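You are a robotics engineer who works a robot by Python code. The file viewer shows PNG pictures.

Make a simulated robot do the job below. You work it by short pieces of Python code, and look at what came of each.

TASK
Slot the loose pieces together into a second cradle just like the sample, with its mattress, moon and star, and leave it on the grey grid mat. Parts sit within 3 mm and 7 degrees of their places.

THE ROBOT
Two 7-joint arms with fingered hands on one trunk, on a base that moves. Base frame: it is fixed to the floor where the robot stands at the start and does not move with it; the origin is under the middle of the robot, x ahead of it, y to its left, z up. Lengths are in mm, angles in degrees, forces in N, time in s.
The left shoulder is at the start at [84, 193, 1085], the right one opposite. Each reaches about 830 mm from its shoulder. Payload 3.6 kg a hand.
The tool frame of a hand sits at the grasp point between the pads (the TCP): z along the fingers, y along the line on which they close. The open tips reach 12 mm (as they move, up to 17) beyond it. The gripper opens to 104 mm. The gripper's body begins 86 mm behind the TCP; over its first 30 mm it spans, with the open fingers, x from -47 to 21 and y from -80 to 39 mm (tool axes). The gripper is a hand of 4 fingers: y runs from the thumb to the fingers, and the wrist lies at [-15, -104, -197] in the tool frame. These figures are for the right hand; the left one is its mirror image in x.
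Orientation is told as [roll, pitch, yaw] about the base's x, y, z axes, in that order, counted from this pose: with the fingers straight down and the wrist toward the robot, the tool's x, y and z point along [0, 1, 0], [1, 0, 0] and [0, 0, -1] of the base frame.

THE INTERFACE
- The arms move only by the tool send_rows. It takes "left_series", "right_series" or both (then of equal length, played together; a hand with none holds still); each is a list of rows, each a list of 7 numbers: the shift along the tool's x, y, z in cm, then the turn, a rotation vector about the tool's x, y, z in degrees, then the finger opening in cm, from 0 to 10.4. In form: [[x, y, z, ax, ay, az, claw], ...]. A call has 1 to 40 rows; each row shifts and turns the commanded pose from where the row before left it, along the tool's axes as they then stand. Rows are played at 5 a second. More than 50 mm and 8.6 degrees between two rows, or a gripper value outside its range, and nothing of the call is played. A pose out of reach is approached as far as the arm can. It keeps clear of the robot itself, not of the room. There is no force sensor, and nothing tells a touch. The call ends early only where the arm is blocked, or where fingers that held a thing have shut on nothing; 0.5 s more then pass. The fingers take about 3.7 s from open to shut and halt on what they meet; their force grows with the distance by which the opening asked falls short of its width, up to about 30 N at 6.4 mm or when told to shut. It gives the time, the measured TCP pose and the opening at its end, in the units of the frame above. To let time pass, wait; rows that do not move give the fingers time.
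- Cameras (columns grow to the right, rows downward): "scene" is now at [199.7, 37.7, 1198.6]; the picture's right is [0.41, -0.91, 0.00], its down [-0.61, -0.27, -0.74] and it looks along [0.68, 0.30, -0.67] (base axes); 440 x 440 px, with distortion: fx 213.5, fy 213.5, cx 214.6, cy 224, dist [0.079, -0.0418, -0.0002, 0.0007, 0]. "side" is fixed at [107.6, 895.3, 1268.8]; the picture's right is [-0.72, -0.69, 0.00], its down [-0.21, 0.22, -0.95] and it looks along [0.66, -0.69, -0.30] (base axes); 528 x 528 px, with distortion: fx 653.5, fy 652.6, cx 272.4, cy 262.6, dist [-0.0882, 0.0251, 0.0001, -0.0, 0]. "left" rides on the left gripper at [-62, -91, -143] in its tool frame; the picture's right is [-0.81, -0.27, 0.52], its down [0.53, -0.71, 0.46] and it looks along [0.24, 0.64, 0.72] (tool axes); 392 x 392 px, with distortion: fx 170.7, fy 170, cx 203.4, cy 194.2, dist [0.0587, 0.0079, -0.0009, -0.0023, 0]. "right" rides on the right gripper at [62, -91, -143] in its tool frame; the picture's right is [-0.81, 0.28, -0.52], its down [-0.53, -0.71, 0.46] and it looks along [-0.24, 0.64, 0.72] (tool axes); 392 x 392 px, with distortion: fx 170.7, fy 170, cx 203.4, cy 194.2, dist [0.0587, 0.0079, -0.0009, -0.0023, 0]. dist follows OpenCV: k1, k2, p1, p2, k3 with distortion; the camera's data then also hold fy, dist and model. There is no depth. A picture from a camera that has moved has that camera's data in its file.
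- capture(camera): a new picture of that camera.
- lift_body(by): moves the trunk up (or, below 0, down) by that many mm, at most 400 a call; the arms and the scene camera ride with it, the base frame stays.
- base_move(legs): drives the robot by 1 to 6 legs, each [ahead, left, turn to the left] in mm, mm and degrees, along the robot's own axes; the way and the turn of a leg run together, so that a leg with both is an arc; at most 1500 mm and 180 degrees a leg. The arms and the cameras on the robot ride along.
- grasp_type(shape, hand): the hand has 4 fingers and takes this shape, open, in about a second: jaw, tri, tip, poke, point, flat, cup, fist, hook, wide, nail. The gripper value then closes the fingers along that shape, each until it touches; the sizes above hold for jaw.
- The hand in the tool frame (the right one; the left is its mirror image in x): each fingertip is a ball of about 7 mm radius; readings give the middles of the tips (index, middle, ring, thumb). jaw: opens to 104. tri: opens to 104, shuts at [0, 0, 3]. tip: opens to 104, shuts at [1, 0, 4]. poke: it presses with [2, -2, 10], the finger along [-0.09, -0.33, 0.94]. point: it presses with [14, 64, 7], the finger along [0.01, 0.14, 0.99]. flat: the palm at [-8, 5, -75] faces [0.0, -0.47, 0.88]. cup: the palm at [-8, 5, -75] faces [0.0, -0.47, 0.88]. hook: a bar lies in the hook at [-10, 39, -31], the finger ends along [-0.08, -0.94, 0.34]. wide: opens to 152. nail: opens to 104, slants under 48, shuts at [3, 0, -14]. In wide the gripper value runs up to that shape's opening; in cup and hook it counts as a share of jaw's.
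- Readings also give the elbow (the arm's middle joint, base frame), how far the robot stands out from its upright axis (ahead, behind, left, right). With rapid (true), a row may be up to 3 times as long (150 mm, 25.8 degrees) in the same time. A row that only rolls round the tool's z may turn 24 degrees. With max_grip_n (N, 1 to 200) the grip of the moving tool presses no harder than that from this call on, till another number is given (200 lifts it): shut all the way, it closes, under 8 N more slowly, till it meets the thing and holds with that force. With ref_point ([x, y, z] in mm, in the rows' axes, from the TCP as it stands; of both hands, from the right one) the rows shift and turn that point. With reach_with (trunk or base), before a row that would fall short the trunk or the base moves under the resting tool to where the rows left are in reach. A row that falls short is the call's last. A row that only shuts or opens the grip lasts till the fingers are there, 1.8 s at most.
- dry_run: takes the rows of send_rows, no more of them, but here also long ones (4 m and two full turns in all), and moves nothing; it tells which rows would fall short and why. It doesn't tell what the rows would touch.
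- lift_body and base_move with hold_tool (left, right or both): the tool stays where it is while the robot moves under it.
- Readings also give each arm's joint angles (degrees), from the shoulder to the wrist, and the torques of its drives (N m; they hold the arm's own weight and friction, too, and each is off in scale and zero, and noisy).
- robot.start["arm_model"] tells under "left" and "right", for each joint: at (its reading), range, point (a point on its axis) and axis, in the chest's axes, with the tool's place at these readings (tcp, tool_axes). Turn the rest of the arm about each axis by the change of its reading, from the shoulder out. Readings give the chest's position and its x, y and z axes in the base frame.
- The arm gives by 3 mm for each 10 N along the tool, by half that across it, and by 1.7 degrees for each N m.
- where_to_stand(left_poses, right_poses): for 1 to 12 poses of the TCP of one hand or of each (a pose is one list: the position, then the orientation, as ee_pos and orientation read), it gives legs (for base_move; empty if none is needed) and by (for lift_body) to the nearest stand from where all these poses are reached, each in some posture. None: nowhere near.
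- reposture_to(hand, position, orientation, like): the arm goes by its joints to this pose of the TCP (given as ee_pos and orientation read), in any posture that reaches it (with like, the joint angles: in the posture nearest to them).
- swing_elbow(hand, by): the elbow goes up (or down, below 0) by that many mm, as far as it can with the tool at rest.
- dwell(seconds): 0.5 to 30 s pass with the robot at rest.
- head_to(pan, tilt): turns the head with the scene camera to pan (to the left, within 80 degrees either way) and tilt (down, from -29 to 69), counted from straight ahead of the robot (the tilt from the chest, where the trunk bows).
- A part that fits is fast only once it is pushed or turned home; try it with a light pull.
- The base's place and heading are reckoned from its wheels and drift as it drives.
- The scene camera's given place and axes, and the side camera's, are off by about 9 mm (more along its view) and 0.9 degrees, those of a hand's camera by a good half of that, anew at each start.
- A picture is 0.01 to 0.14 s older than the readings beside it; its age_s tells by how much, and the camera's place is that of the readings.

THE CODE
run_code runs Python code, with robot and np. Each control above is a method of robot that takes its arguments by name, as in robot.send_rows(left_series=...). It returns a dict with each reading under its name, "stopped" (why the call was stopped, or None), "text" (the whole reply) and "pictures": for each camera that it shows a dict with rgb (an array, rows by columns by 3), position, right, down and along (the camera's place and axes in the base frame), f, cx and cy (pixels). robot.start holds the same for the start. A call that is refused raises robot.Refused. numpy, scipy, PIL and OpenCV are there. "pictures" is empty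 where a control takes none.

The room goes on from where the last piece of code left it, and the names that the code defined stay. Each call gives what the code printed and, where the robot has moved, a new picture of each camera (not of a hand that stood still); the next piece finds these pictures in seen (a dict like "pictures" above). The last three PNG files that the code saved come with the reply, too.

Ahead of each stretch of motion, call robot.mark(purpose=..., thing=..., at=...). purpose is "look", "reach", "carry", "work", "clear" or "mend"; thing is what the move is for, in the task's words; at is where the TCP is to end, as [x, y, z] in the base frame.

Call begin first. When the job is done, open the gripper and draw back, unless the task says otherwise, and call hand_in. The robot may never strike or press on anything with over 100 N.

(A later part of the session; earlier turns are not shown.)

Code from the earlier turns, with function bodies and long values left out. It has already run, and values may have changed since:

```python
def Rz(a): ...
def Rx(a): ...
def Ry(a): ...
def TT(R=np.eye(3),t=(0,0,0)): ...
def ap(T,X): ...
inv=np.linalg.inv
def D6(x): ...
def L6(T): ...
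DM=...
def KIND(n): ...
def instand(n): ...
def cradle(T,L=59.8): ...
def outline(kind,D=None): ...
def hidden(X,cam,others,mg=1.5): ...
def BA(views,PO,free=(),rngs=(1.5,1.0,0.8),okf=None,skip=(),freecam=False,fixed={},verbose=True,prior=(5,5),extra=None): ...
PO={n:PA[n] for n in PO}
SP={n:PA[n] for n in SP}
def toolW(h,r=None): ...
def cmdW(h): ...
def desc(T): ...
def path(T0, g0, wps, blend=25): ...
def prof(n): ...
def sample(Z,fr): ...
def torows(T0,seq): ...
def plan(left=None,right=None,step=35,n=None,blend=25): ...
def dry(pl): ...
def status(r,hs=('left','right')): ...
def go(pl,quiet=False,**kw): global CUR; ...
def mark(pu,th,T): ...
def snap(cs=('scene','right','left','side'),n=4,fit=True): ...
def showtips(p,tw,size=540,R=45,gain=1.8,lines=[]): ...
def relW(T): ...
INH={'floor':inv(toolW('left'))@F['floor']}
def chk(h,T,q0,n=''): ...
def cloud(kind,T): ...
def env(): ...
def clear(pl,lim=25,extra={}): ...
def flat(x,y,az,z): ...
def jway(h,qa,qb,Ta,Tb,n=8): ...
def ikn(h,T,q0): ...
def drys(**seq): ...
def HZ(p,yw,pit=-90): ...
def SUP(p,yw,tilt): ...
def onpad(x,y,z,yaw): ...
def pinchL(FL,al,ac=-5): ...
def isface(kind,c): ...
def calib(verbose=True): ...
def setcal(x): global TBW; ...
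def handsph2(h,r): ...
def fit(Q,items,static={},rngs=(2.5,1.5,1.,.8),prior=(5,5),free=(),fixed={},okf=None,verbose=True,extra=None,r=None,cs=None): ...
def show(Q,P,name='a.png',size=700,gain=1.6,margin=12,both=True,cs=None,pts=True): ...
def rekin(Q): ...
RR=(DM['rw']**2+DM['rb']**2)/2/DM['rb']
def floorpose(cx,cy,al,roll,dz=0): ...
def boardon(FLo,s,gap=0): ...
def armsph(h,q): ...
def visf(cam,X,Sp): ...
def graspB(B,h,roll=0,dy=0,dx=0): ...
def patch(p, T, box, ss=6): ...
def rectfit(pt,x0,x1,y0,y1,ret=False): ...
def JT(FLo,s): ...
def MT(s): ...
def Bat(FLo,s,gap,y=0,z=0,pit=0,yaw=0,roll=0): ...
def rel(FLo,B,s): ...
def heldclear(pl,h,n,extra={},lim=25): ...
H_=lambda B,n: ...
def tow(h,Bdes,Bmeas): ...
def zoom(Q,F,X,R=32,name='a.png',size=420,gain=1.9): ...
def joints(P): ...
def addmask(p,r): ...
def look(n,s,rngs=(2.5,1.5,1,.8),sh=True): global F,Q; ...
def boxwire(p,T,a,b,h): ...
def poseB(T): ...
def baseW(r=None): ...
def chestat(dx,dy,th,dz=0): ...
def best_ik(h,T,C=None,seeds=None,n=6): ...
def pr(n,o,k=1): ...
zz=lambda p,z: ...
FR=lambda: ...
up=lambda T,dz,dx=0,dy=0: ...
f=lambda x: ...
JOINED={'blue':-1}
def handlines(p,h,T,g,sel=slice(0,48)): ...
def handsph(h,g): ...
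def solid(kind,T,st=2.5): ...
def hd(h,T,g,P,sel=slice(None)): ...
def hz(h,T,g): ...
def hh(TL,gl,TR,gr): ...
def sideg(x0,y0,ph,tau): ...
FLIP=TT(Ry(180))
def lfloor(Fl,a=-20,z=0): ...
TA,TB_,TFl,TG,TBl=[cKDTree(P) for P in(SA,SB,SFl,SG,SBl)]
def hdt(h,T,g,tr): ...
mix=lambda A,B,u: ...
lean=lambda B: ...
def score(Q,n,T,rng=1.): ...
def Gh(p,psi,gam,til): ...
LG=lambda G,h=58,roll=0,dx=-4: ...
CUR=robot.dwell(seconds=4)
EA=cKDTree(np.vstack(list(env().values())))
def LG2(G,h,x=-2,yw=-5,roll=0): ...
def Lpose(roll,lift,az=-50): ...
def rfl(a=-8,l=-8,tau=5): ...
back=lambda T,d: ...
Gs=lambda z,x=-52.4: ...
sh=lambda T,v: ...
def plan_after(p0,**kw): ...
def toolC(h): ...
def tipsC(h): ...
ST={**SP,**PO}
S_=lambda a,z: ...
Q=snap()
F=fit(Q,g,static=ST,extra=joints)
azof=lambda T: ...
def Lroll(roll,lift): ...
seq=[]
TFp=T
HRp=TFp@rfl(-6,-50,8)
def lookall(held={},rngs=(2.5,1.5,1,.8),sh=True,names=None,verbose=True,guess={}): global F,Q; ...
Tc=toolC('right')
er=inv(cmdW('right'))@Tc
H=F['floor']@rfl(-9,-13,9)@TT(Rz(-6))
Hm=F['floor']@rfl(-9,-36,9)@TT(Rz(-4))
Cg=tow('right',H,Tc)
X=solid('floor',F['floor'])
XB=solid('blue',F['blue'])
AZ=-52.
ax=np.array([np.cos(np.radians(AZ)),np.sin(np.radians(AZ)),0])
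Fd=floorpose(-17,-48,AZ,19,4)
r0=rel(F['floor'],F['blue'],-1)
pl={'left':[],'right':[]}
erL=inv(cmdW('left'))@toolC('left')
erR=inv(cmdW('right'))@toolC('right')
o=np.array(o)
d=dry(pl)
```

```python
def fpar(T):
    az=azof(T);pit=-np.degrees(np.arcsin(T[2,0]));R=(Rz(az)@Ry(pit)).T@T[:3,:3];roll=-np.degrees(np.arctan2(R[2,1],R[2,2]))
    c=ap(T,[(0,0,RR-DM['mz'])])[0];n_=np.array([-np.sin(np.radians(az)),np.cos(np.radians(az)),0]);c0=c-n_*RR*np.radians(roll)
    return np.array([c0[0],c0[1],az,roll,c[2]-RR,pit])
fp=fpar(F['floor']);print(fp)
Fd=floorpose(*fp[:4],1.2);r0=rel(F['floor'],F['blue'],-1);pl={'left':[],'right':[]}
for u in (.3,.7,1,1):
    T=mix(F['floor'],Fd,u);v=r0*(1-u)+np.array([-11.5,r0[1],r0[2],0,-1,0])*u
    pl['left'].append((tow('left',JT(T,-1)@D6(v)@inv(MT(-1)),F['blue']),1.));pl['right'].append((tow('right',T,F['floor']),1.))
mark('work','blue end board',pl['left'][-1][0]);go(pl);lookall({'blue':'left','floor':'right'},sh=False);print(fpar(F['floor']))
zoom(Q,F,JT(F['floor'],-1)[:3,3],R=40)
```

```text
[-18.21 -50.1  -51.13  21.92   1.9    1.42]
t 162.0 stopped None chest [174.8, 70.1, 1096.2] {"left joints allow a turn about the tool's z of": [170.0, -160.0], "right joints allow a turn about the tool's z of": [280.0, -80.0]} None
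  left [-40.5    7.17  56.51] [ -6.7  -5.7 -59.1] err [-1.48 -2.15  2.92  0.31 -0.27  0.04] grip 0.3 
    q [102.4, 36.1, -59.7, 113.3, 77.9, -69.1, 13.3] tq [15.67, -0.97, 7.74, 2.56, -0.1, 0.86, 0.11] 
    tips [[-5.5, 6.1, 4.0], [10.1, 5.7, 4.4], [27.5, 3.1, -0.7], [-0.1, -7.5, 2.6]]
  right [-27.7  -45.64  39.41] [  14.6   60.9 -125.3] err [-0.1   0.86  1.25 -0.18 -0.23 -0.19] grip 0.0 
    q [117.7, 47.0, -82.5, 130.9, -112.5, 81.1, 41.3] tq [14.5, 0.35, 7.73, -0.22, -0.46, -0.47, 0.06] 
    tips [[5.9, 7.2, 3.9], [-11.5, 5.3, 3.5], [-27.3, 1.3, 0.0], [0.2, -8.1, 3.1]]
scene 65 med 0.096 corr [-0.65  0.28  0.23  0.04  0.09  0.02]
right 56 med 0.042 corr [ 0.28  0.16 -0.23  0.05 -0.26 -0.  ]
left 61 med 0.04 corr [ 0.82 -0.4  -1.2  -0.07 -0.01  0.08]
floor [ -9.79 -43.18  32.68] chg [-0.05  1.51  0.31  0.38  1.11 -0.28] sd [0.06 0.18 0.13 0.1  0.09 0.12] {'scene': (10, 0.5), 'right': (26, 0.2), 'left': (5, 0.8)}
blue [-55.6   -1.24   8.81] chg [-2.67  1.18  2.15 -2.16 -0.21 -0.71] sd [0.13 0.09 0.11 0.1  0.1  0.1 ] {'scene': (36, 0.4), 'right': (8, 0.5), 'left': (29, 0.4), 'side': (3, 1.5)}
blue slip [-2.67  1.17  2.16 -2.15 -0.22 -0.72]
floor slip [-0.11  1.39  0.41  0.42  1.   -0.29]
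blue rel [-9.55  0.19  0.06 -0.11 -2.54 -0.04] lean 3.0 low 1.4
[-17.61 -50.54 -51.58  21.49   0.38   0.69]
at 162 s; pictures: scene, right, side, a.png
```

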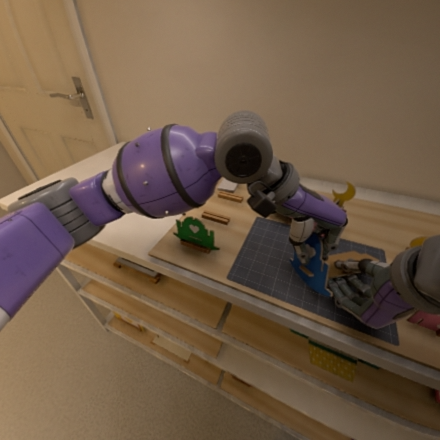

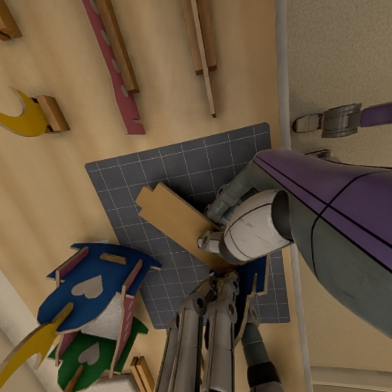

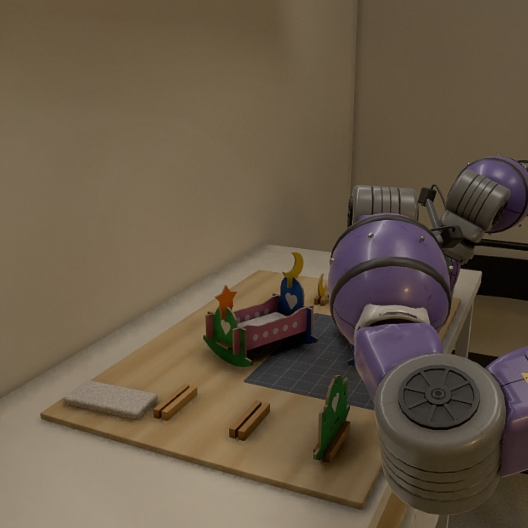

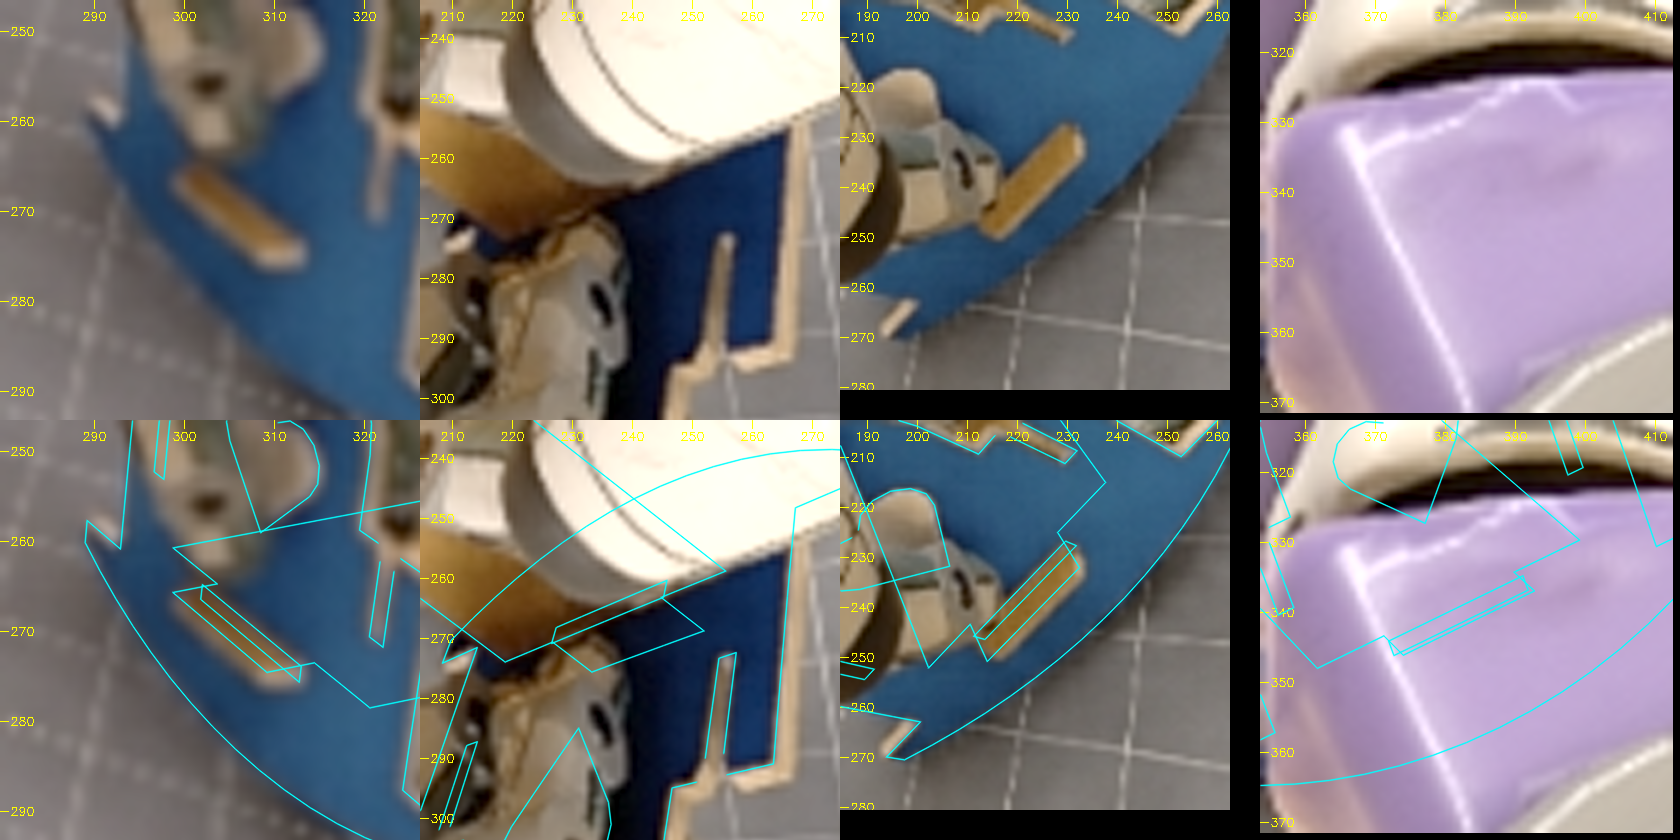

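```python
fp=fpar(F['floor'])
def fpose(cx,cy,az,roll,dz,pit):
    T=floorpose(cx,cy,az,roll,dz);return T@TT(Rx(roll)@Ry(pit)@Rx(-roll))
Fd=fpose(*fp[:4],-.6,-.1);r0=rel(F['floor'],F['blue'],-1);pl={'left':[],'right':[]}
for u in (.5,1,1):
    T=mix(F['floor'],Fd,u);pl['left'].append((tow('left',JT(T,-1)@D6(r0)@inv(MT(-1)),F['blue']),1.));pl['right'].append((tow('right',T,F['floor']),1.))
mark('mend','blue end board',pl['left'][-1][0]);go(pl);lookall({'blue':'left','floor':'right'},sh=False);print(fpar(F['floor']))
```

```text
t 162.8 stopped None chest [174.7, 70.1, 1096.2] {"left joints allow a turn about the tool's z of": [170.0, -160.0], "right joints allow a turn about the tool's z of": [280.0, -80.0]} None
  left [-40.5    7.17  56.51] [ -6.4  -6.6 -59.2] err [-1.76 -2.51  1.09  0.2  -0.08  0.14] grip 0.3 
    q [101.8, 36.5, -59.5, 113.8, 77.2, -68.1, 13.1] tq [14.58, -0.35, 7.44, 2.59, -0.23, 0.82, 0.02] 
    tips [[-5.5, 6.1, 4.0], [10.1, 5.7, 4.4], [27.5, 3.1, -0.7], [-0.1, -7.5, 2.6]]
  right [-26.96 -46.54  39.21] [  16.    60.6 -124.4] err [ 0.38  0.1   0.85 -0.3   0.01  0.  ] grip 0.0 
    q [117.7, 47.0, -82.7, 130.9, -112.9, 81.4, 41.2] tq [13.7, 0.94, 8.24, 0.15, -0.59, -0.55, 0.1] 
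    tips [[5.9, 7.2, 3.9], [-11.5, 5.3, 3.5], [-27.3, 1.3, 0.0], [0.2, -8.1, 3.1]]
scene 64 med 0.095 corr [-0.19  0.28  0.05  0.04  0.03  0.04]
right 57 med 0.03 corr [ 1.02  1.12 -0.57  0.05 -0.24 -0.04]
left 59 med 0.036 corr [ 0.38  0.56 -0.99 -0.07  0.04 -0.02]
floor [ -9.15 -44.3   32.37] chg [ 1.22  0.19 -0.87 -0.1  -0.15  0.28] sd [0.07 0.18 0.14 0.1  0.09 0.13] {'scene': (10, 0.5), 'right': (27, 0.3), 'left': (4, 0.5)}
blue [-54.96  -2.54   7.58] chg [ 0.81 -0.86 -1.05 -0.59  0.15  0.19] sd [0.13 0.08 0.11 0.09 0.1  0.1 ] {'scene': (37, 0.3), 'right': (9, 0.4), 'left': (30, 0.6), 'side': (4, 0.9)}
blue slip [ 0.85 -0.79 -1.02 -0.59  0.14  0.22]
floor slip [ 1.17  0.05 -0.71 -0.1  -0.26  0.25]
blue rel [-9.57  0.17  0.05 -0.16 -3.15  0.  ] lean 2.7 low 0.1
[-17.76 -50.82 -51.5   21.64   0.    -0.2 ]
at 163 s; pictures: scene, side
```

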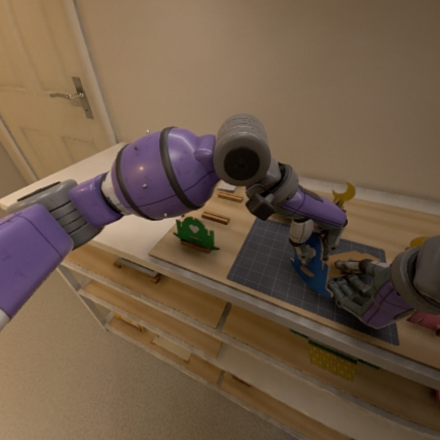

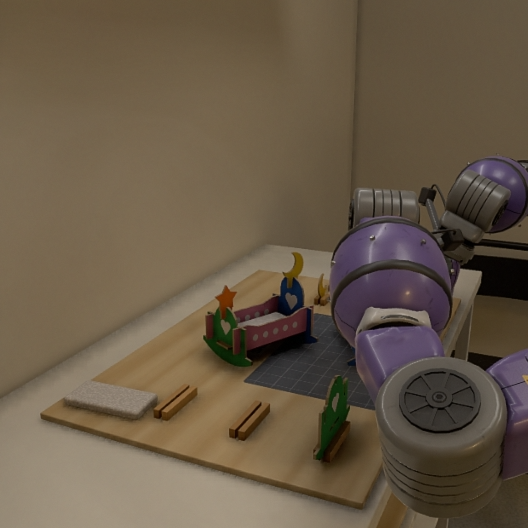

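```python
CL=up(cmdW('left'),-.8);CR=up(cmdW('right'),-.9)
go({'left':[(CL,1.),(CL,1.),(CL,15),(CL,15),(CL,15)],'right':[(CR,1.)]*5})
lookall({'floor':'right'});print(fpar(F['floor']));print(ap(inv(F['blue']),tipsC('left')))
```

```text
t 164.7 stopped None chest [174.8, 70.1, 1096.2] {"left joints allow a turn about the tool's z of": [170.0, -160.0], "right joints allow a turn about the tool's z of": [280.0, -80.0]} None
  left [-40.28   5.71  55.61] [ -6.4  -6.6 -59.2] err [-2.28 -1.17  1.41  0.2  -0.08  0.14] grip 15.1 
    q [101.6, 36.5, -59.6, 113.9, 77.0, -68.0, 13.1] tq [15.89, -0.35, 7.54, 2.65, -0.16, 0.71, 0.06] 
    tips [[-5.9, 14.9, 3.9], [11.2, 13.9, 4.3], [27.4, 14.9, 0.3], [-1.1, -14.8, 2.9]]
  right [-27.65 -46.71  38.01] [  15.6   60.7 -124.7] err [ 0.01  0.62  0.4  -0.25 -0.13  0.17] grip 0.0 
    q [117.6, 47.0, -82.8, 130.9, -113.0, 81.3, 41.2] tq [13.96, 1.66, 7.77, -0.43, -0.58, -0.19, 0.0] 
    tips [[5.9, 7.2, 3.9], [-11.5, 5.3, 3.5], [-28.1, 0.8, -0.4], [0.2, -8.1, 3.1]]
scene 62 med 0.095 corr [ 0.12  0.65  0.25  0.09 -0.    0.03]
right 51 med 0.033 corr [ 1.57  0.56 -0.85  0.08 -0.21  0.08]
left 55 med 0.04 corr [ 1.37 -0.33 -0.81 -0.09  0.03  0.04]
floor [ -9.51 -44.04  30.36] chg [-0.07  1.77 -0.3  -2.31  2.92  0.97] sd [0.11 0.3  0.23 0.13 0.13 0.17] {'scene': (9, 0.4), 'right': (27, 0.3), 'left': (3, 1.1)}
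blue [-55.62  -2.45   9.26] chg [ 1.05  1.36  0.55 -0.11  0.97  2.03] sd [0.13 0.09 0.12 0.1  0.11 0.11] {'scene': (47, 0.5), 'right': (16, 0.8), 'left': (27, 0.2), 'side': (3, 1.2)}
floor slip [-0.12  1.63 -0.09 -2.36  2.81  0.92]
blue rel [-9.47 -0.05  0.18 -0.49 -0.18  0.06] lean 3.2 low 0.3
[-16.64 -54.61 -51.79  23.99  -3.4    3.01]
[[ 11.16  44.79 -13.78]
 [ -5.26  49.42 -15.36]
 [-19.24  58.17 -18.09]
 [  1.45  44.12  14.71]]
at 165 s; pictures: scene, left, side, a.png
```

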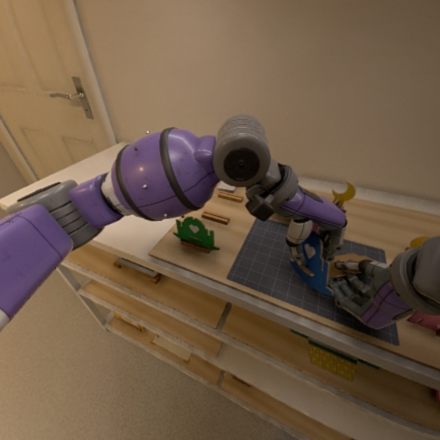

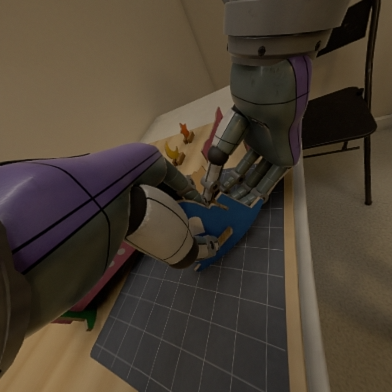

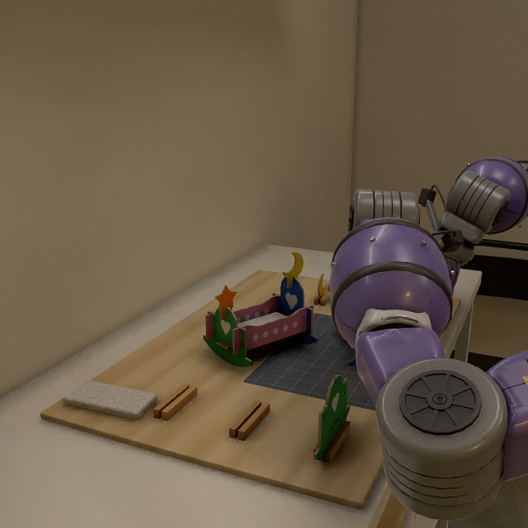

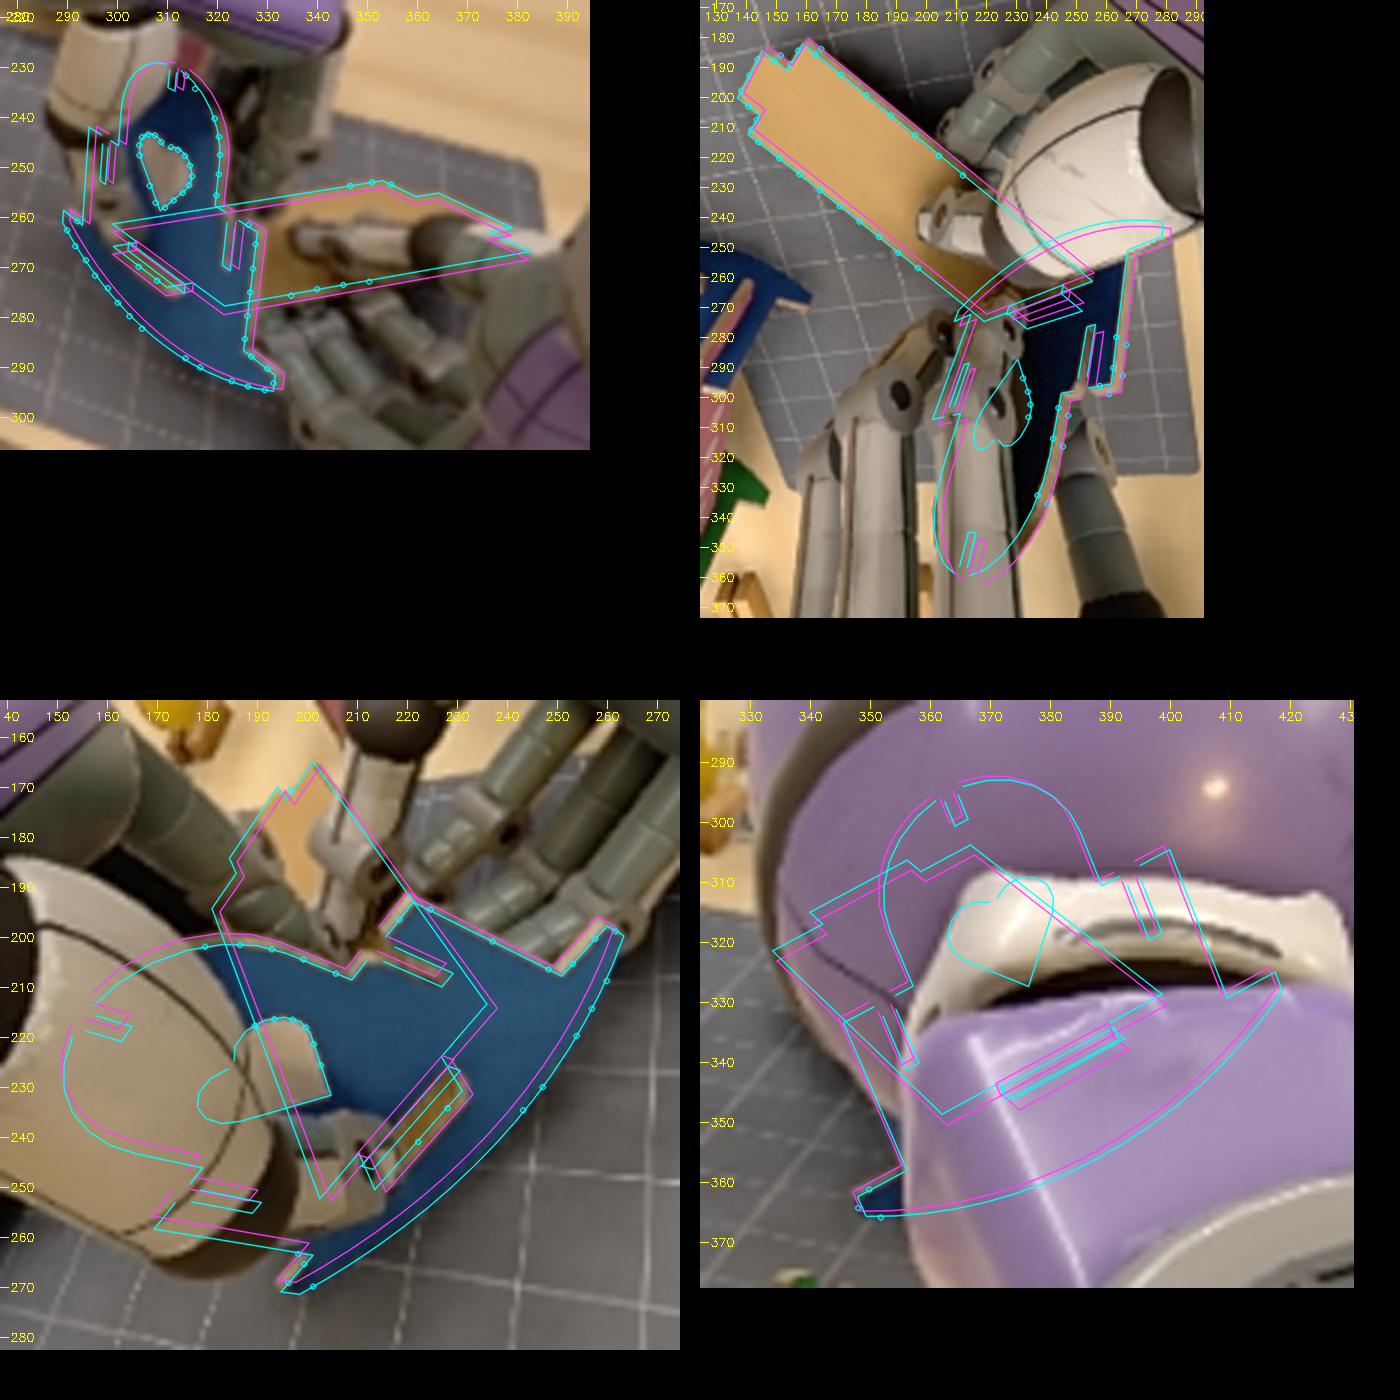

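```python
fp=fpar(F['floor']);Pm=ap(F['floor'],(-59.8,0,0))
T1=fpose(*fp[:4],0,0);P1=ap(T1,(-59.8,0,0));dv=Pm-P1;print(dv)
Fd=TT(t=dv+[0,0,-.2])@fpose(*fp[:3],22,0,.1)
pl={'right':[(tow('right',mix(F['floor'],Fd,u),F['floor']),1.) for u in(.25,.6,.9,1)]}
mark('mend','floor board',pl['right'][-1][0]);go(pl)
lookall({'floor':'right'},sh=False);print(fpar(F['floor']));print(ap(inv(F['blue']),tipsC('left')),ap(inv(F['floor']),tipsC('right')))
```

```text
[-2.36  2.99 -0.15]
t 165.7 stopped None chest [174.8, 70.1, 1096.2] {"right joints allow a turn about the tool's z of": [270.0, -80.0]} None
  right [-27.66 -47.03  38.61] [  23.1   61.8 -118.2] err [ 0.56  0.4   1.58  0.03 -0.02  0.11] grip 0.0 
    q [117.1, 47.0, -83.8, 133.3, -118.0, 82.0, 43.2] tq [14.16, 1.14, 7.23, 0.18, -0.65, -0.15, 0.08] 
    tips [[5.9, 7.2, 3.9], [-11.5, 5.3, 3.5], [-28.1, 0.8, -0.4], [0.2, -8.1, 3.1]]
scene 59 med 0.088 corr [-0.88 -0.11 -0.19  0.    0.11  0.02]
right 53 med 0.029 corr [-1.26  1.05  0.33 -0.03 -0.03 -0.01]
left 55 med 0.04 corr [ 1.44 -0.33 -0.76 -0.1   0.03  0.04]
floor [-10.16 -44.13  32.02] chg [-1.98 -2.79 -0.99 -0.27  0.19  0.4 ] sd [0.09 0.21 0.14 0.11 0.09 0.15] {'scene': (10, 0.4), 'right': (27, 0.3), 'left': (5, 0.7)}
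blue [-55.16  -3.08   7.6 ] chg [-0.62 -1.49 -0.87  2.78 -0.18 -1.88] sd [0.12 0.08 0.11 0.09 0.09 0.09] {'scene': (38, 0.4), 'right': (26, 0.9), 'left': (30, 0.8), 'side': (3, 0.6)}
floor slip [-2.03 -2.98 -0.73 -0.31  0.09  0.38]
blue rel [-9.4  -0.29  0.06 -0.45  0.    0.49] lean 0.6 low 0.1
[-18.45 -51.4  -51.37  22.05  -0.56   0.38]
[[ 10.24  45.88 -15.18]
 [ -6.33  49.89 -16.91]
 [-20.6   58.03 -20.01]
 [  0.62  46.28  13.34]] [[ -1.02 -11.91  -5.25]
 [-18.46 -11.63  -6.72]
 [-35.77 -14.68  -5.26]
 [ -9.56 -11.45   8.69]]
at 166 s; pictures: scene, right, side
```

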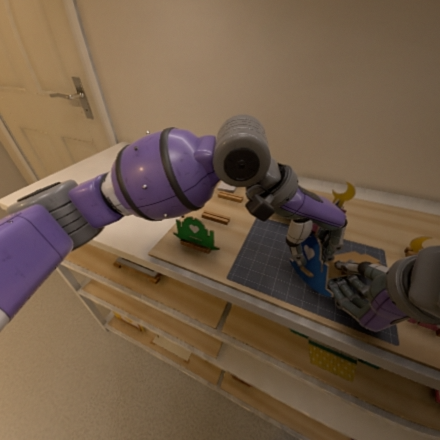

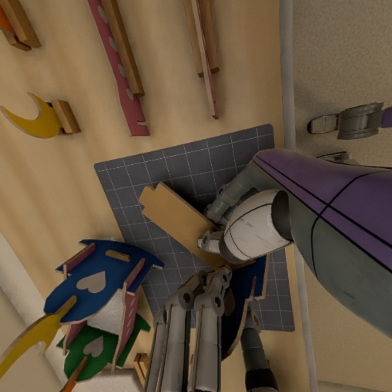

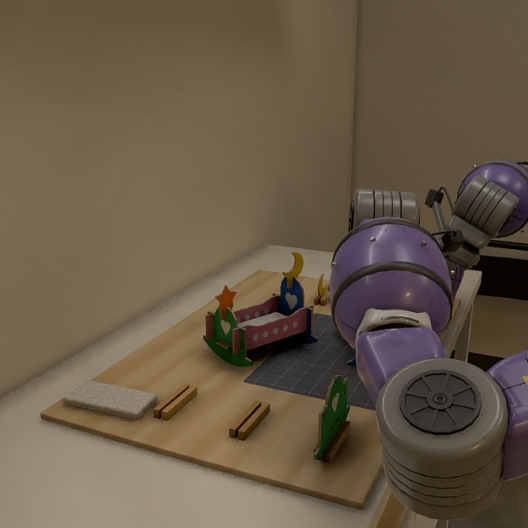

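```python
fp=fpar(F['floor']);Fd=up(F['floor']@TT(Rx(fp[3])@Ry(1.2)@Rx(-fp[3])),5.)
pl={'right':[(tow('right',mix(F['floor'],Fd,u),F['floor']),1.) for u in(.4,.8,1)]}
mark('work','blue end board',pl['right'][-1][0]);go(pl)
lookall({'floor':'right'},guess={'blue':Bat(Fd,-1,-9.6)});print(fpar(F['floor']));print(ap(inv(F['blue']),tipsC('left')),ap(inv(F['floor']),tipsC('right')))
```

```text
t 166.6 stopped None chest [174.8, 70.1, 1096.2] {"right joints allow a turn about the tool's z of": [270.0, -80.0]} None
  right [-28.28 -46.39  43.81] [  20.9   61.8 -120. ] err [-0.46  0.24  1.46 -0.34 -0.11 -0.18] grip 0.0 
    q [117.7, 47.2, -82.7, 133.0, -115.9, 82.0, 42.6] tq [12.78, 1.97, 7.12, -0.45, -0.54, -0.31, -0.02] 
    tips [[5.9, 7.2, 3.9], [-11.5, 5.3, 3.5], [-28.1, 0.8, -0.4], [0.2, -8.1, 3.1]]
scene 59 med 0.1 corr [-0.64  0.09 -0.06  0.02  0.08  0.02]
right 46 med 0.031 corr [ 0.04  0.89  0.33  0.05 -0.18 -0.05]
left 57 med 0.039 corr [ 1.53 -0.35 -0.71 -0.14  0.03  0.06]
floor [-10.52 -44.19  37.36] chg [ 1.35  0.47  0.61 -1.18 -0.04 -0.53] sd [0.1  0.21 0.15 0.11 0.1  0.17] {'scene': (6, 0.2), 'right': (32, 0.6), 'left': (4, 0.5)}
blue [-56.61  -3.33  13.88] chg [ 0.7  -0.41  0.41  0.29  0.35  1.87] sd [0.12 0.09 0.12 0.09 0.1  0.1 ] {'scene': (40, 0.5), 'right': (21, 1.1), 'left': (28, 0.6)}
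floor slip [ 1.32  0.33  0.77 -1.14 -0.13 -0.55]
blue rel [-9.23  0.01 -0.03  0.28 -0.25  0.95] lean 1.5 low 4.6
[-19.21 -52.45 -51.7   23.64   3.9    0.85]
[[  8.44  40.43 -15.19]
 [ -7.95  45.14 -16.96]
 [-21.85  53.89 -20.02]
 [ -1.33  40.8   13.28]] [[ -2.24 -12.14  -6.26]
 [-19.69 -12.    -7.68]
 [-36.96 -15.24  -6.25]
 [-10.75 -12.04   7.7 ]]
at 167 s; pictures: scene, right, side, a.png
```

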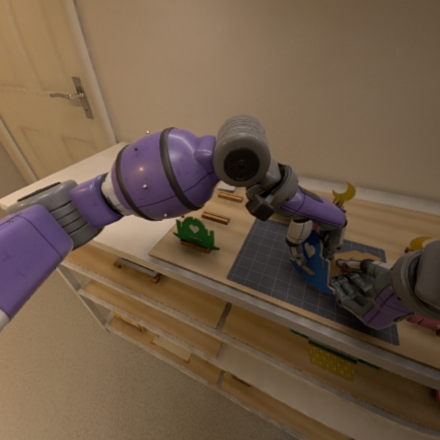

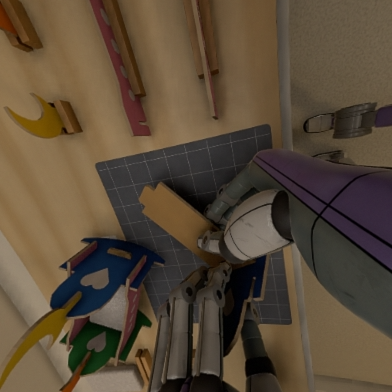

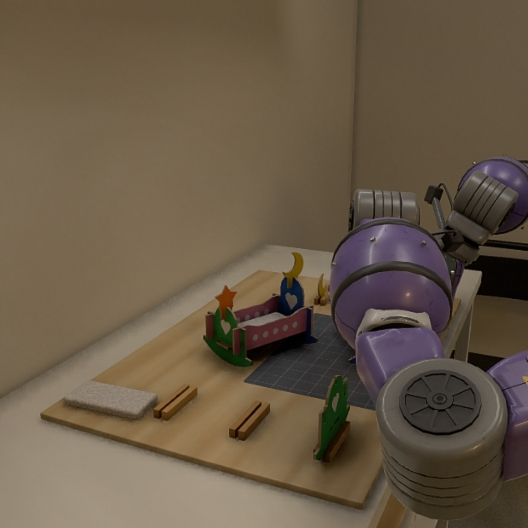

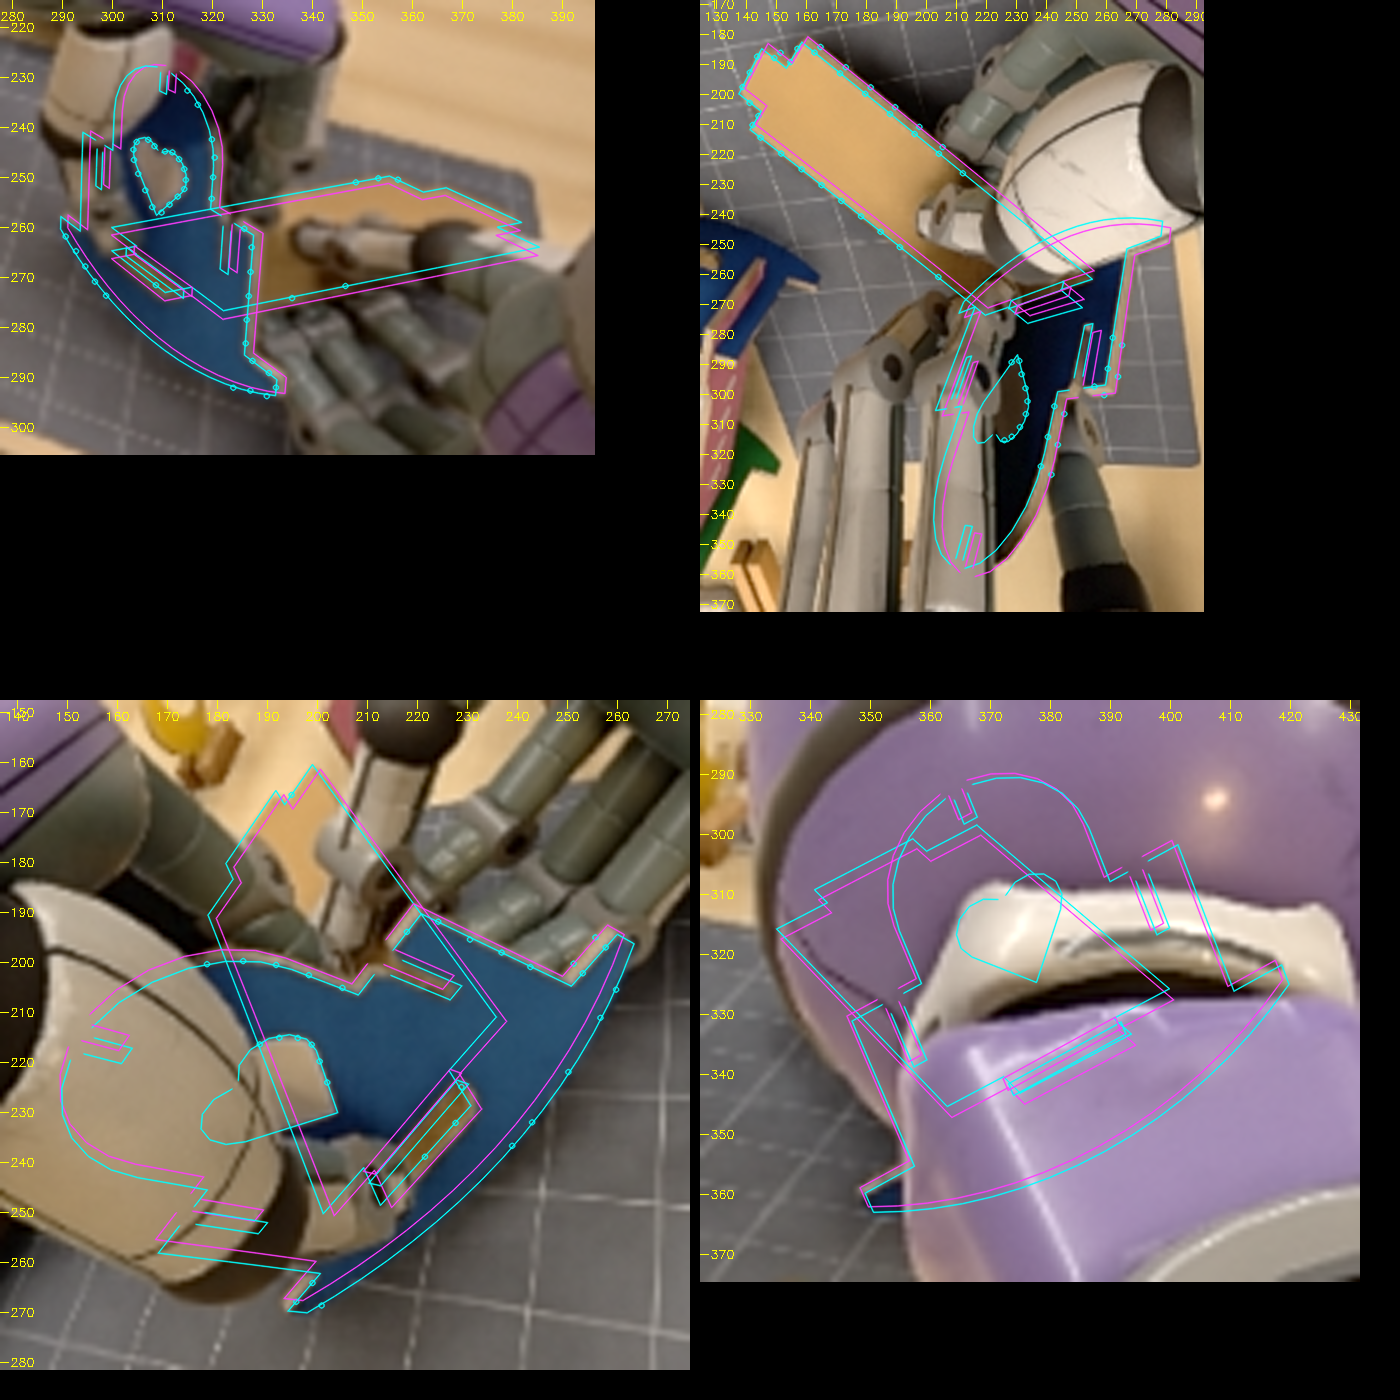

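```python
LOCK={'blue'}
def joints(P):
    o=[np.zeros(1)]
    for n,s in JOINED.items():
        if n in P and 'floor' in P:
            v=rel(P['floor'],P[n],s)
            o.append((v+[9.65,0,0,0,0,0])/[.1,.15,.1,.15,.15,.15] if n in LOCK else np.array([min(v[0]+9.7,0)/.2,v[1]/.3,v[2]/.12,v[3]/.2,v[5]/.8]))
    return np.concatenate(o)
fp=fpar(F['floor']);Fd=fpose(-18.5,-51,-51.6,21,.6,-1.2);Bd=Bat(Fd,-1,-9.65)
CR=tow('right',Fd,F['floor']);Tc=toolC('left');er=inv(cmdW('left'))@Tc
def LG2(G,h,x=-2,yw=-5,roll=0): return G@TT(Ry(yw),(x,h,0))@TT(np.array([[1,0,0],[0,0,1],[0,-1,0.]]).T)@TT(Ry(roll))@TT(t=(0,-.3,0))
L1=tow('left',LG2(Bd@FLIP,54,x=-1,yw=-8,roll=14),Tc);L2=tow('left',LG2(Bd@FLIP,122,x=12,yw=-6,roll=16),Tc)
p0={'left':[(mix(cmdW('left'),L1,u),g) for u,g in((.3,20),(.7,25),(1,27))],'right':[(mix(cmdW('right'),CR,u),1.) for u in(.3,.7,1)]}
GG=PO['green'];TLg=LG2(GG,104,x=-4,yw=-3,roll=12)
pl=plan_after(p0,left=[(L2,27,1.4),(up(mix(L2,TLg,.25),14),27),(TLg,26)],right=[(CR,None)],step=40,blend=15)
X=np.vstack([solid('blue',Bd),solid('green',GG)]);o=np.array([(hd('left',T@er,g,X)[0],hh(T@er,g,CR,1)[0],hdt('left',T@er,g,EA)) for T,g in pl['left']]);print(o.T)
d=dry(pl)
if 'every row' in d['text'] and o[2:].min()>5:
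    mark('mend','green end board',TLg);go(pl);lookall({'floor':'right'},guess={'blue':Bd},sh=False);print(fpar(F['floor']))
    g=fit(Q,{'green':GG},static={k:v for k,v in ST.items() if k!='green'},okf=instand);GG=g['green'];print(ap(inv(GG),tipsC('left')));show(Q,g)
```

```text
[[  8.   10.3  10.9  10.9  11.   11.1  14.8  22.1  41.2  59.5  55.7  42.   30.3  22.   17.3  15.2]
 [ 10.4   9.9  10.2  14.8  27.3  48.2  70.6  91.7 113.2 133.8 145.1 147.3 150.3 153.6 156.1 157.1]
 [ 48.8  47.5  46.7  45.8  44.8  51.3  62.9  84.5 102.  112.2 120.1 130.8 140.5 150.7 157.8 160.4]]
16 rows: every row is in reach
left fingertips at the last pose, as now bent (base frame): [[504.0, 395.0, 965.0], [498.0, 411.0, 968.0], [495.0, 426.0, 975.0], [473.0, 391.0, 967.0]]
right fingertips at the last pose, as now bent (base frame): [[608.0, 148.0, 900.0], [594.0, 157.0, 898.0], [577.0, 164.0, 900.0], [603.0, 157.0, 912.0]]
t 170.3 stopped None chest [175.2, 70.8, 1095.3] {"left joints allow a turn about the tool's z of": [220.0, -120.0], "right joints allow a turn about the tool's z of": [250.0, -80.0]} None
  left [-53.01 222.28 101.41] [11.4 -0.4 -3.6] err [-0.1  -0.46  2.54 -0.32  0.09  0.15] grip 27.1 
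    q [116.0, 57.8, -63.0, 133.4, 61.8, -101.9, 58.3] tq [11.75, -0.03, 6.66, 0.3, -0.76, 0.28, 0.04] 
    tips [[-6.6, 20.2, 4.0], [10.8, 20.9, 3.8], [28.1, 21.1, 1.0], [-0.1, -20.4, 3.0]]
  right [-27.59 -46.52  39.41] [  27.9   63.8 -113.9] err [ 0.2  -1.24  1.68  0.11  0.21 -0.09] grip 0.0 
    q [115.9, 48.0, -84.0, 135.3, -122.4, 81.2, 44.5] tq [12.94, 1.13, 7.24, 0.0, -0.8, -0.25, 0.06] 
    tips [[5.9, 7.2, 3.9], [-11.5, 5.3, 3.5], [-28.1, 0.8, -0.4], [0.2, -8.1, 3.1]]
scene 70 med 0.094 corr [-0.64 -0.81 -0.53 -0.07  0.07  0.06]
right 65 med 0.033 corr [-0.04 -0.14 -0.81  0.05 -0.19 -0.02]
left 56 med 0.044 corr [ 0.15 -0.11  0.5   0.04  0.03 -0.14]
floor [-10.29 -44.92  33.19] chg [-0.93  0.77 -1.68  0.07  0.27  0.39] sd [0.08 0.12 0.09 0.09 0.08 0.12] {'scene': (17, 0.6), 'right': (37, 0.5), 'side': (11, 0.5)}
blue [-54.45  -3.58   6.58] chg [-0.35  0.22  0.27 -0.12  1.23 -0.41] sd [0.1  0.07 0.09 0.07 0.05 0.08] {'scene': (56, 0.5), 'right': (47, 0.7), 'left': (15, 0.4), 'side': (19, 1.4)}
floor slip [-0.98  0.64 -1.51  0.06  0.15  0.35]
blue rel [-9.09 -0.71 -0.49  0.22  0.13  1.11] lean -0.7 low -0.3
[-18.95 -50.23 -51.58  20.37   1.46  -0.92]
green [-52.22 225.55  -0.19] chg [ 0.98 -0.06 -0.12  0.09  0.15  0.68] sd [0.2  0.12 0.07 0.07 0.06 0.2 ] {'scene': (28, 0.5), 'left': (41, 0.7), 'side': (51, 0.6)}
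[[-10.48  96.23  19.5 ]
 [  6.47  99.86  21.15]
 [ 22.84 106.02  22.25]
 [ -1.97  98.14 -20.7 ]]
at 170 s; pictures: scene, right, left, side, a.png
```

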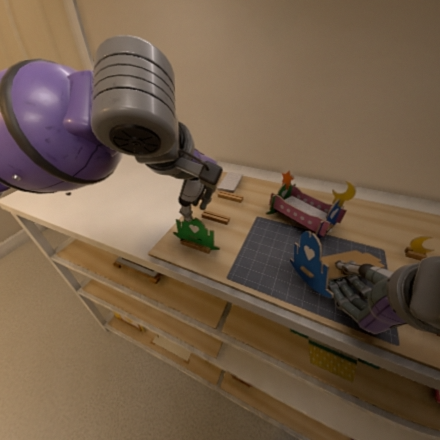

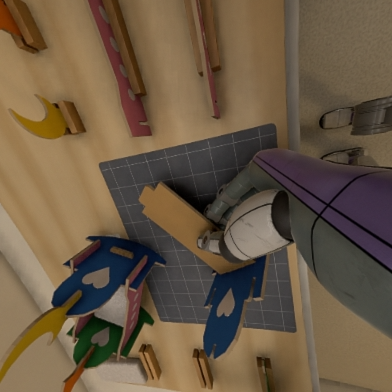

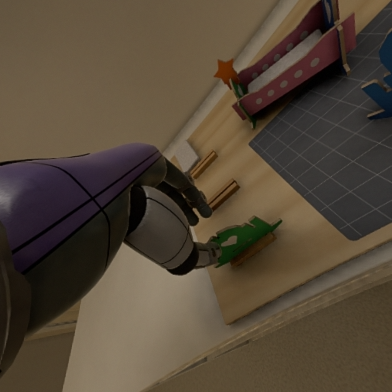

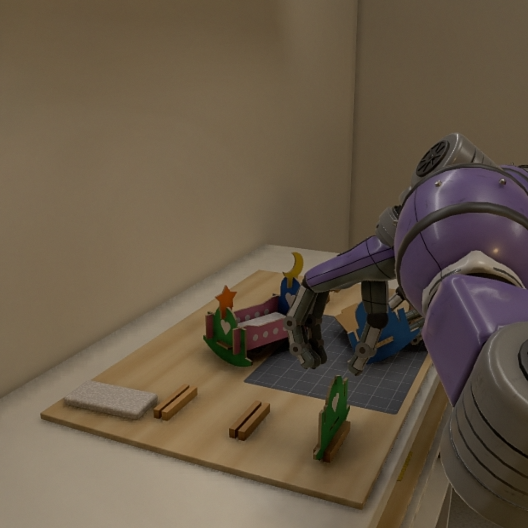

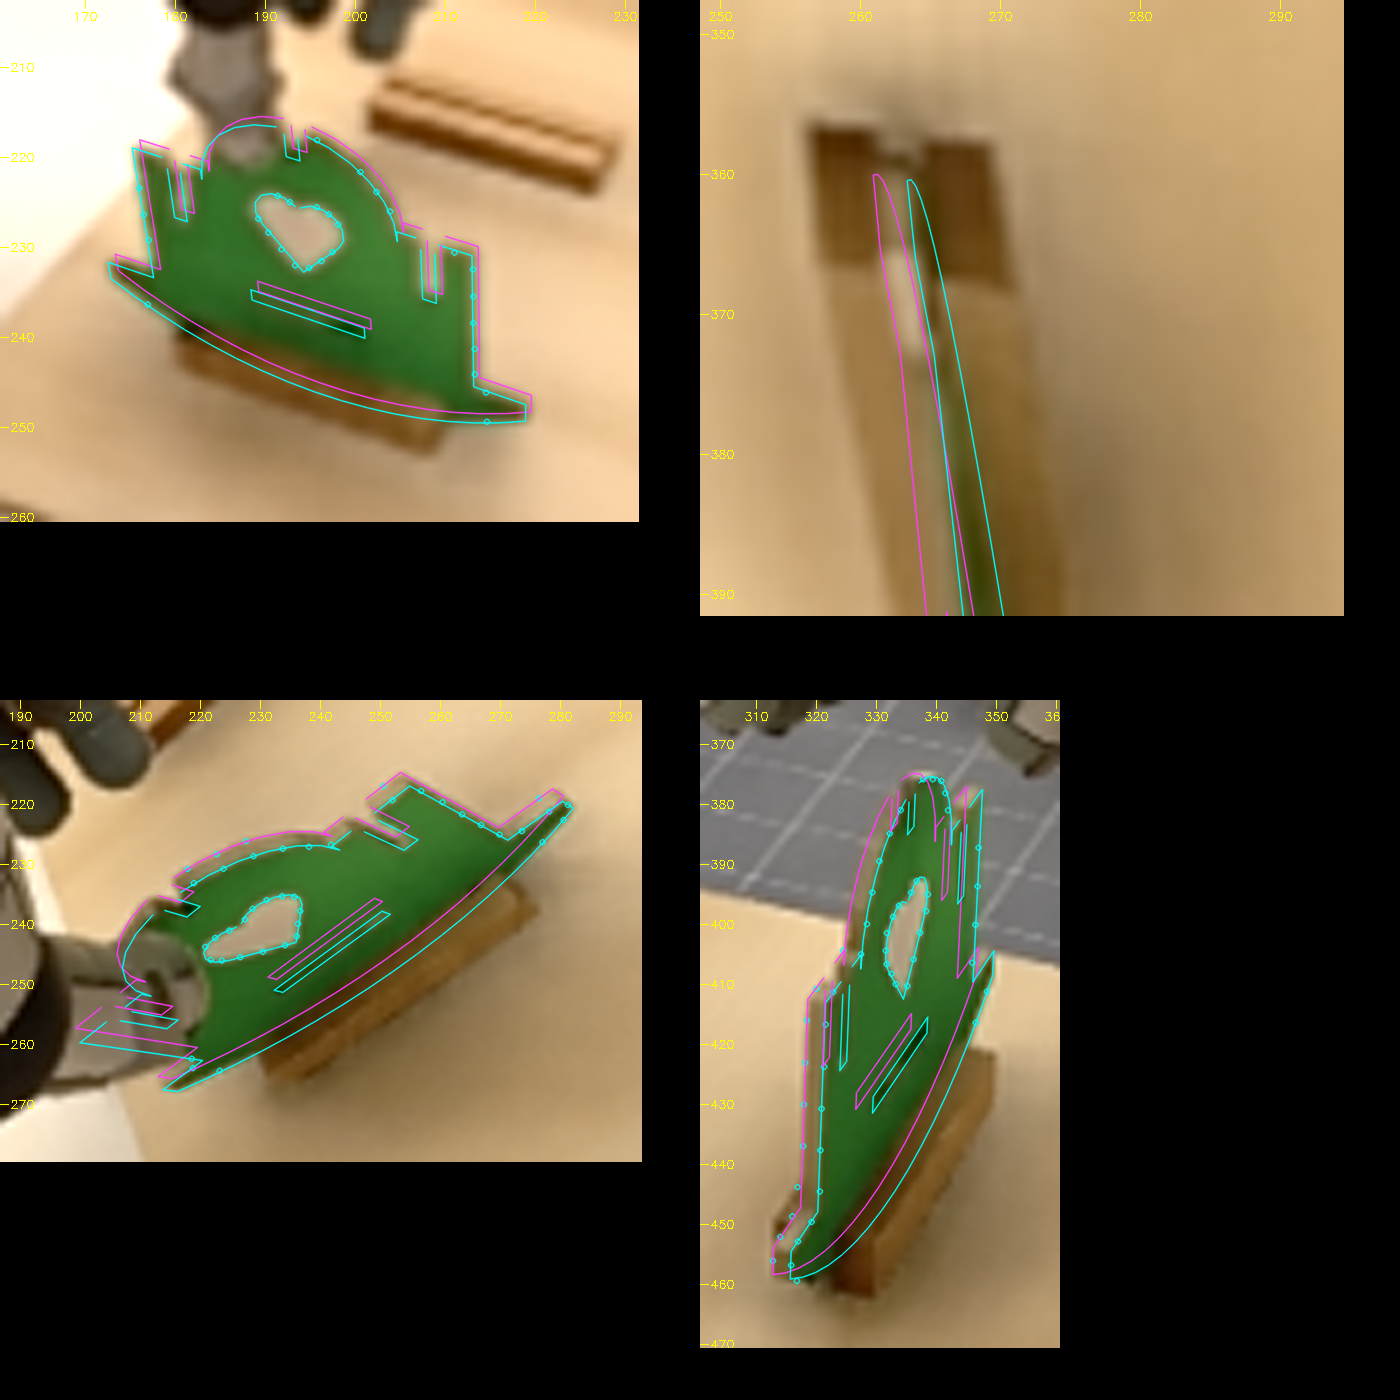

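```python
Tc=toolC('left');er=inv(cmdW('left'))@Tc
Tg=tow('left',LG2(GG,46.5,x=-2,yw=-3,roll=12),Tc)
pl=plan(left=[(Tg,14)],step=22);pl['left']+=[(Tg,1.)]*3
p1=plan_after(pl,left=[(up(Tg,14),None,2),(up(Tg,40,3,-5),None)],step=20,blend=8)
d=dry(p1)
if 'every row' in d['text']:
    mark('mend','green end board',Tg);go(p1,max_grip_n=8)
    PO.pop('green');ST={**SP,**PO}
    Q=snap()
    for p_ in Q.values(): addmask(p_,CUR)
    Tc=toolC('left');cand=[Tc@inv(LG2(np.eye(4),46.5,x=-2,yw=yw,roll=12)@TT(Rx(pi)))@FLIP for yw in(-12,-8,-4) for pi in(-6,-3,0,3,6)]
    sc=[score(Q,'green',B,1.5) for B in cand];g=dict(F);g['green']=cand[int(np.argmax(sc))]
    F=fit(Q,g,static=ST,extra=joints);INH['green']=inv(toolC('left'))@F['green'];print(ap(inv(F['green']),tipsC('left')),fpar(F['floor']));show(Q,{'green':F['green']})
```

```text
12 rows: every row is in reach
left fingertips at the last pose, as now bent (base frame): [[512.0, 394.0, 950.0], [509.0, 411.0, 953.0], [504.0, 426.0, 960.0], [472.0, 388.0, 952.0]]
t 174.4 stopped None chest [175.3, 70.9, 1095.1] {"left joints allow a turn about the tool's z of": [220.0, -120.0]} None
  left [-51.05 218.83  87.61] [12.4  0.3 -3.2] err [-0.04 -1.59  1.57 -0.11  0.46  0.11] grip 0.1 
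    q [113.5, 56.2, -63.4, 133.1, 58.9, -103.0, 58.7] tq [13.03, 0.44, 7.13, 0.85, -0.69, 0.04, 0.19] 
    tips [[-5.4, 7.5, 3.9], [10.6, 6.3, 4.2], [27.5, 4.3, -0.1], [-0.8, -8.3, 2.3]]
scene 70 med 0.102 corr [-0.9  -0.75 -0.36 -0.08  0.1   0.05]
right 64 med 0.033 corr [ 0.06 -0.29 -0.58  0.03 -0.2  -0.03]
left 56 med 0.035 corr [-0.46  0.53  0.69  0.04  0.15 -0.06]
floor [-10.02 -45.03  32.73] chg [ 0.24  0.3  -0.38  0.34  0.1  -0.44] sd [0.06 0.12 0.09 0.08 0.07 0.1 ] {'scene': (18, 1.0), 'right': (35, 0.5), 'side': (9, 0.1)}
blue [-54.07  -3.02   6.17] chg [-0.75 -0.16  0.2  -0.49 -0.37 -0.55] sd [0.08 0.06 0.09 0.08 0.05 0.07] {'scene': (55, 0.5), 'right': (48, 0.7), 'left': (15, 0.5), 'side': (9, 0.5)}
green [-50.46 220.81  40.58] chg [ 0.77  0.08 -0.47 -0.71 -0.77 -0.1 ] sd [0.18 0.1  0.06 0.05 0.07 0.15] {'scene': (24, 0.6), 'left': (39, 0.8), 'side': (53, 0.6)}
[[  6.69  41.87  -5.48]
 [ -9.05  44.92  -6.22]
 [-24.81  52.64  -6.1 ]
 [  0.57  44.2    9.71]] [-18.62 -50.08 -52.02  20.03   1.17  -0.98]
at 174 s; pictures: scene, left, side, a.png
```

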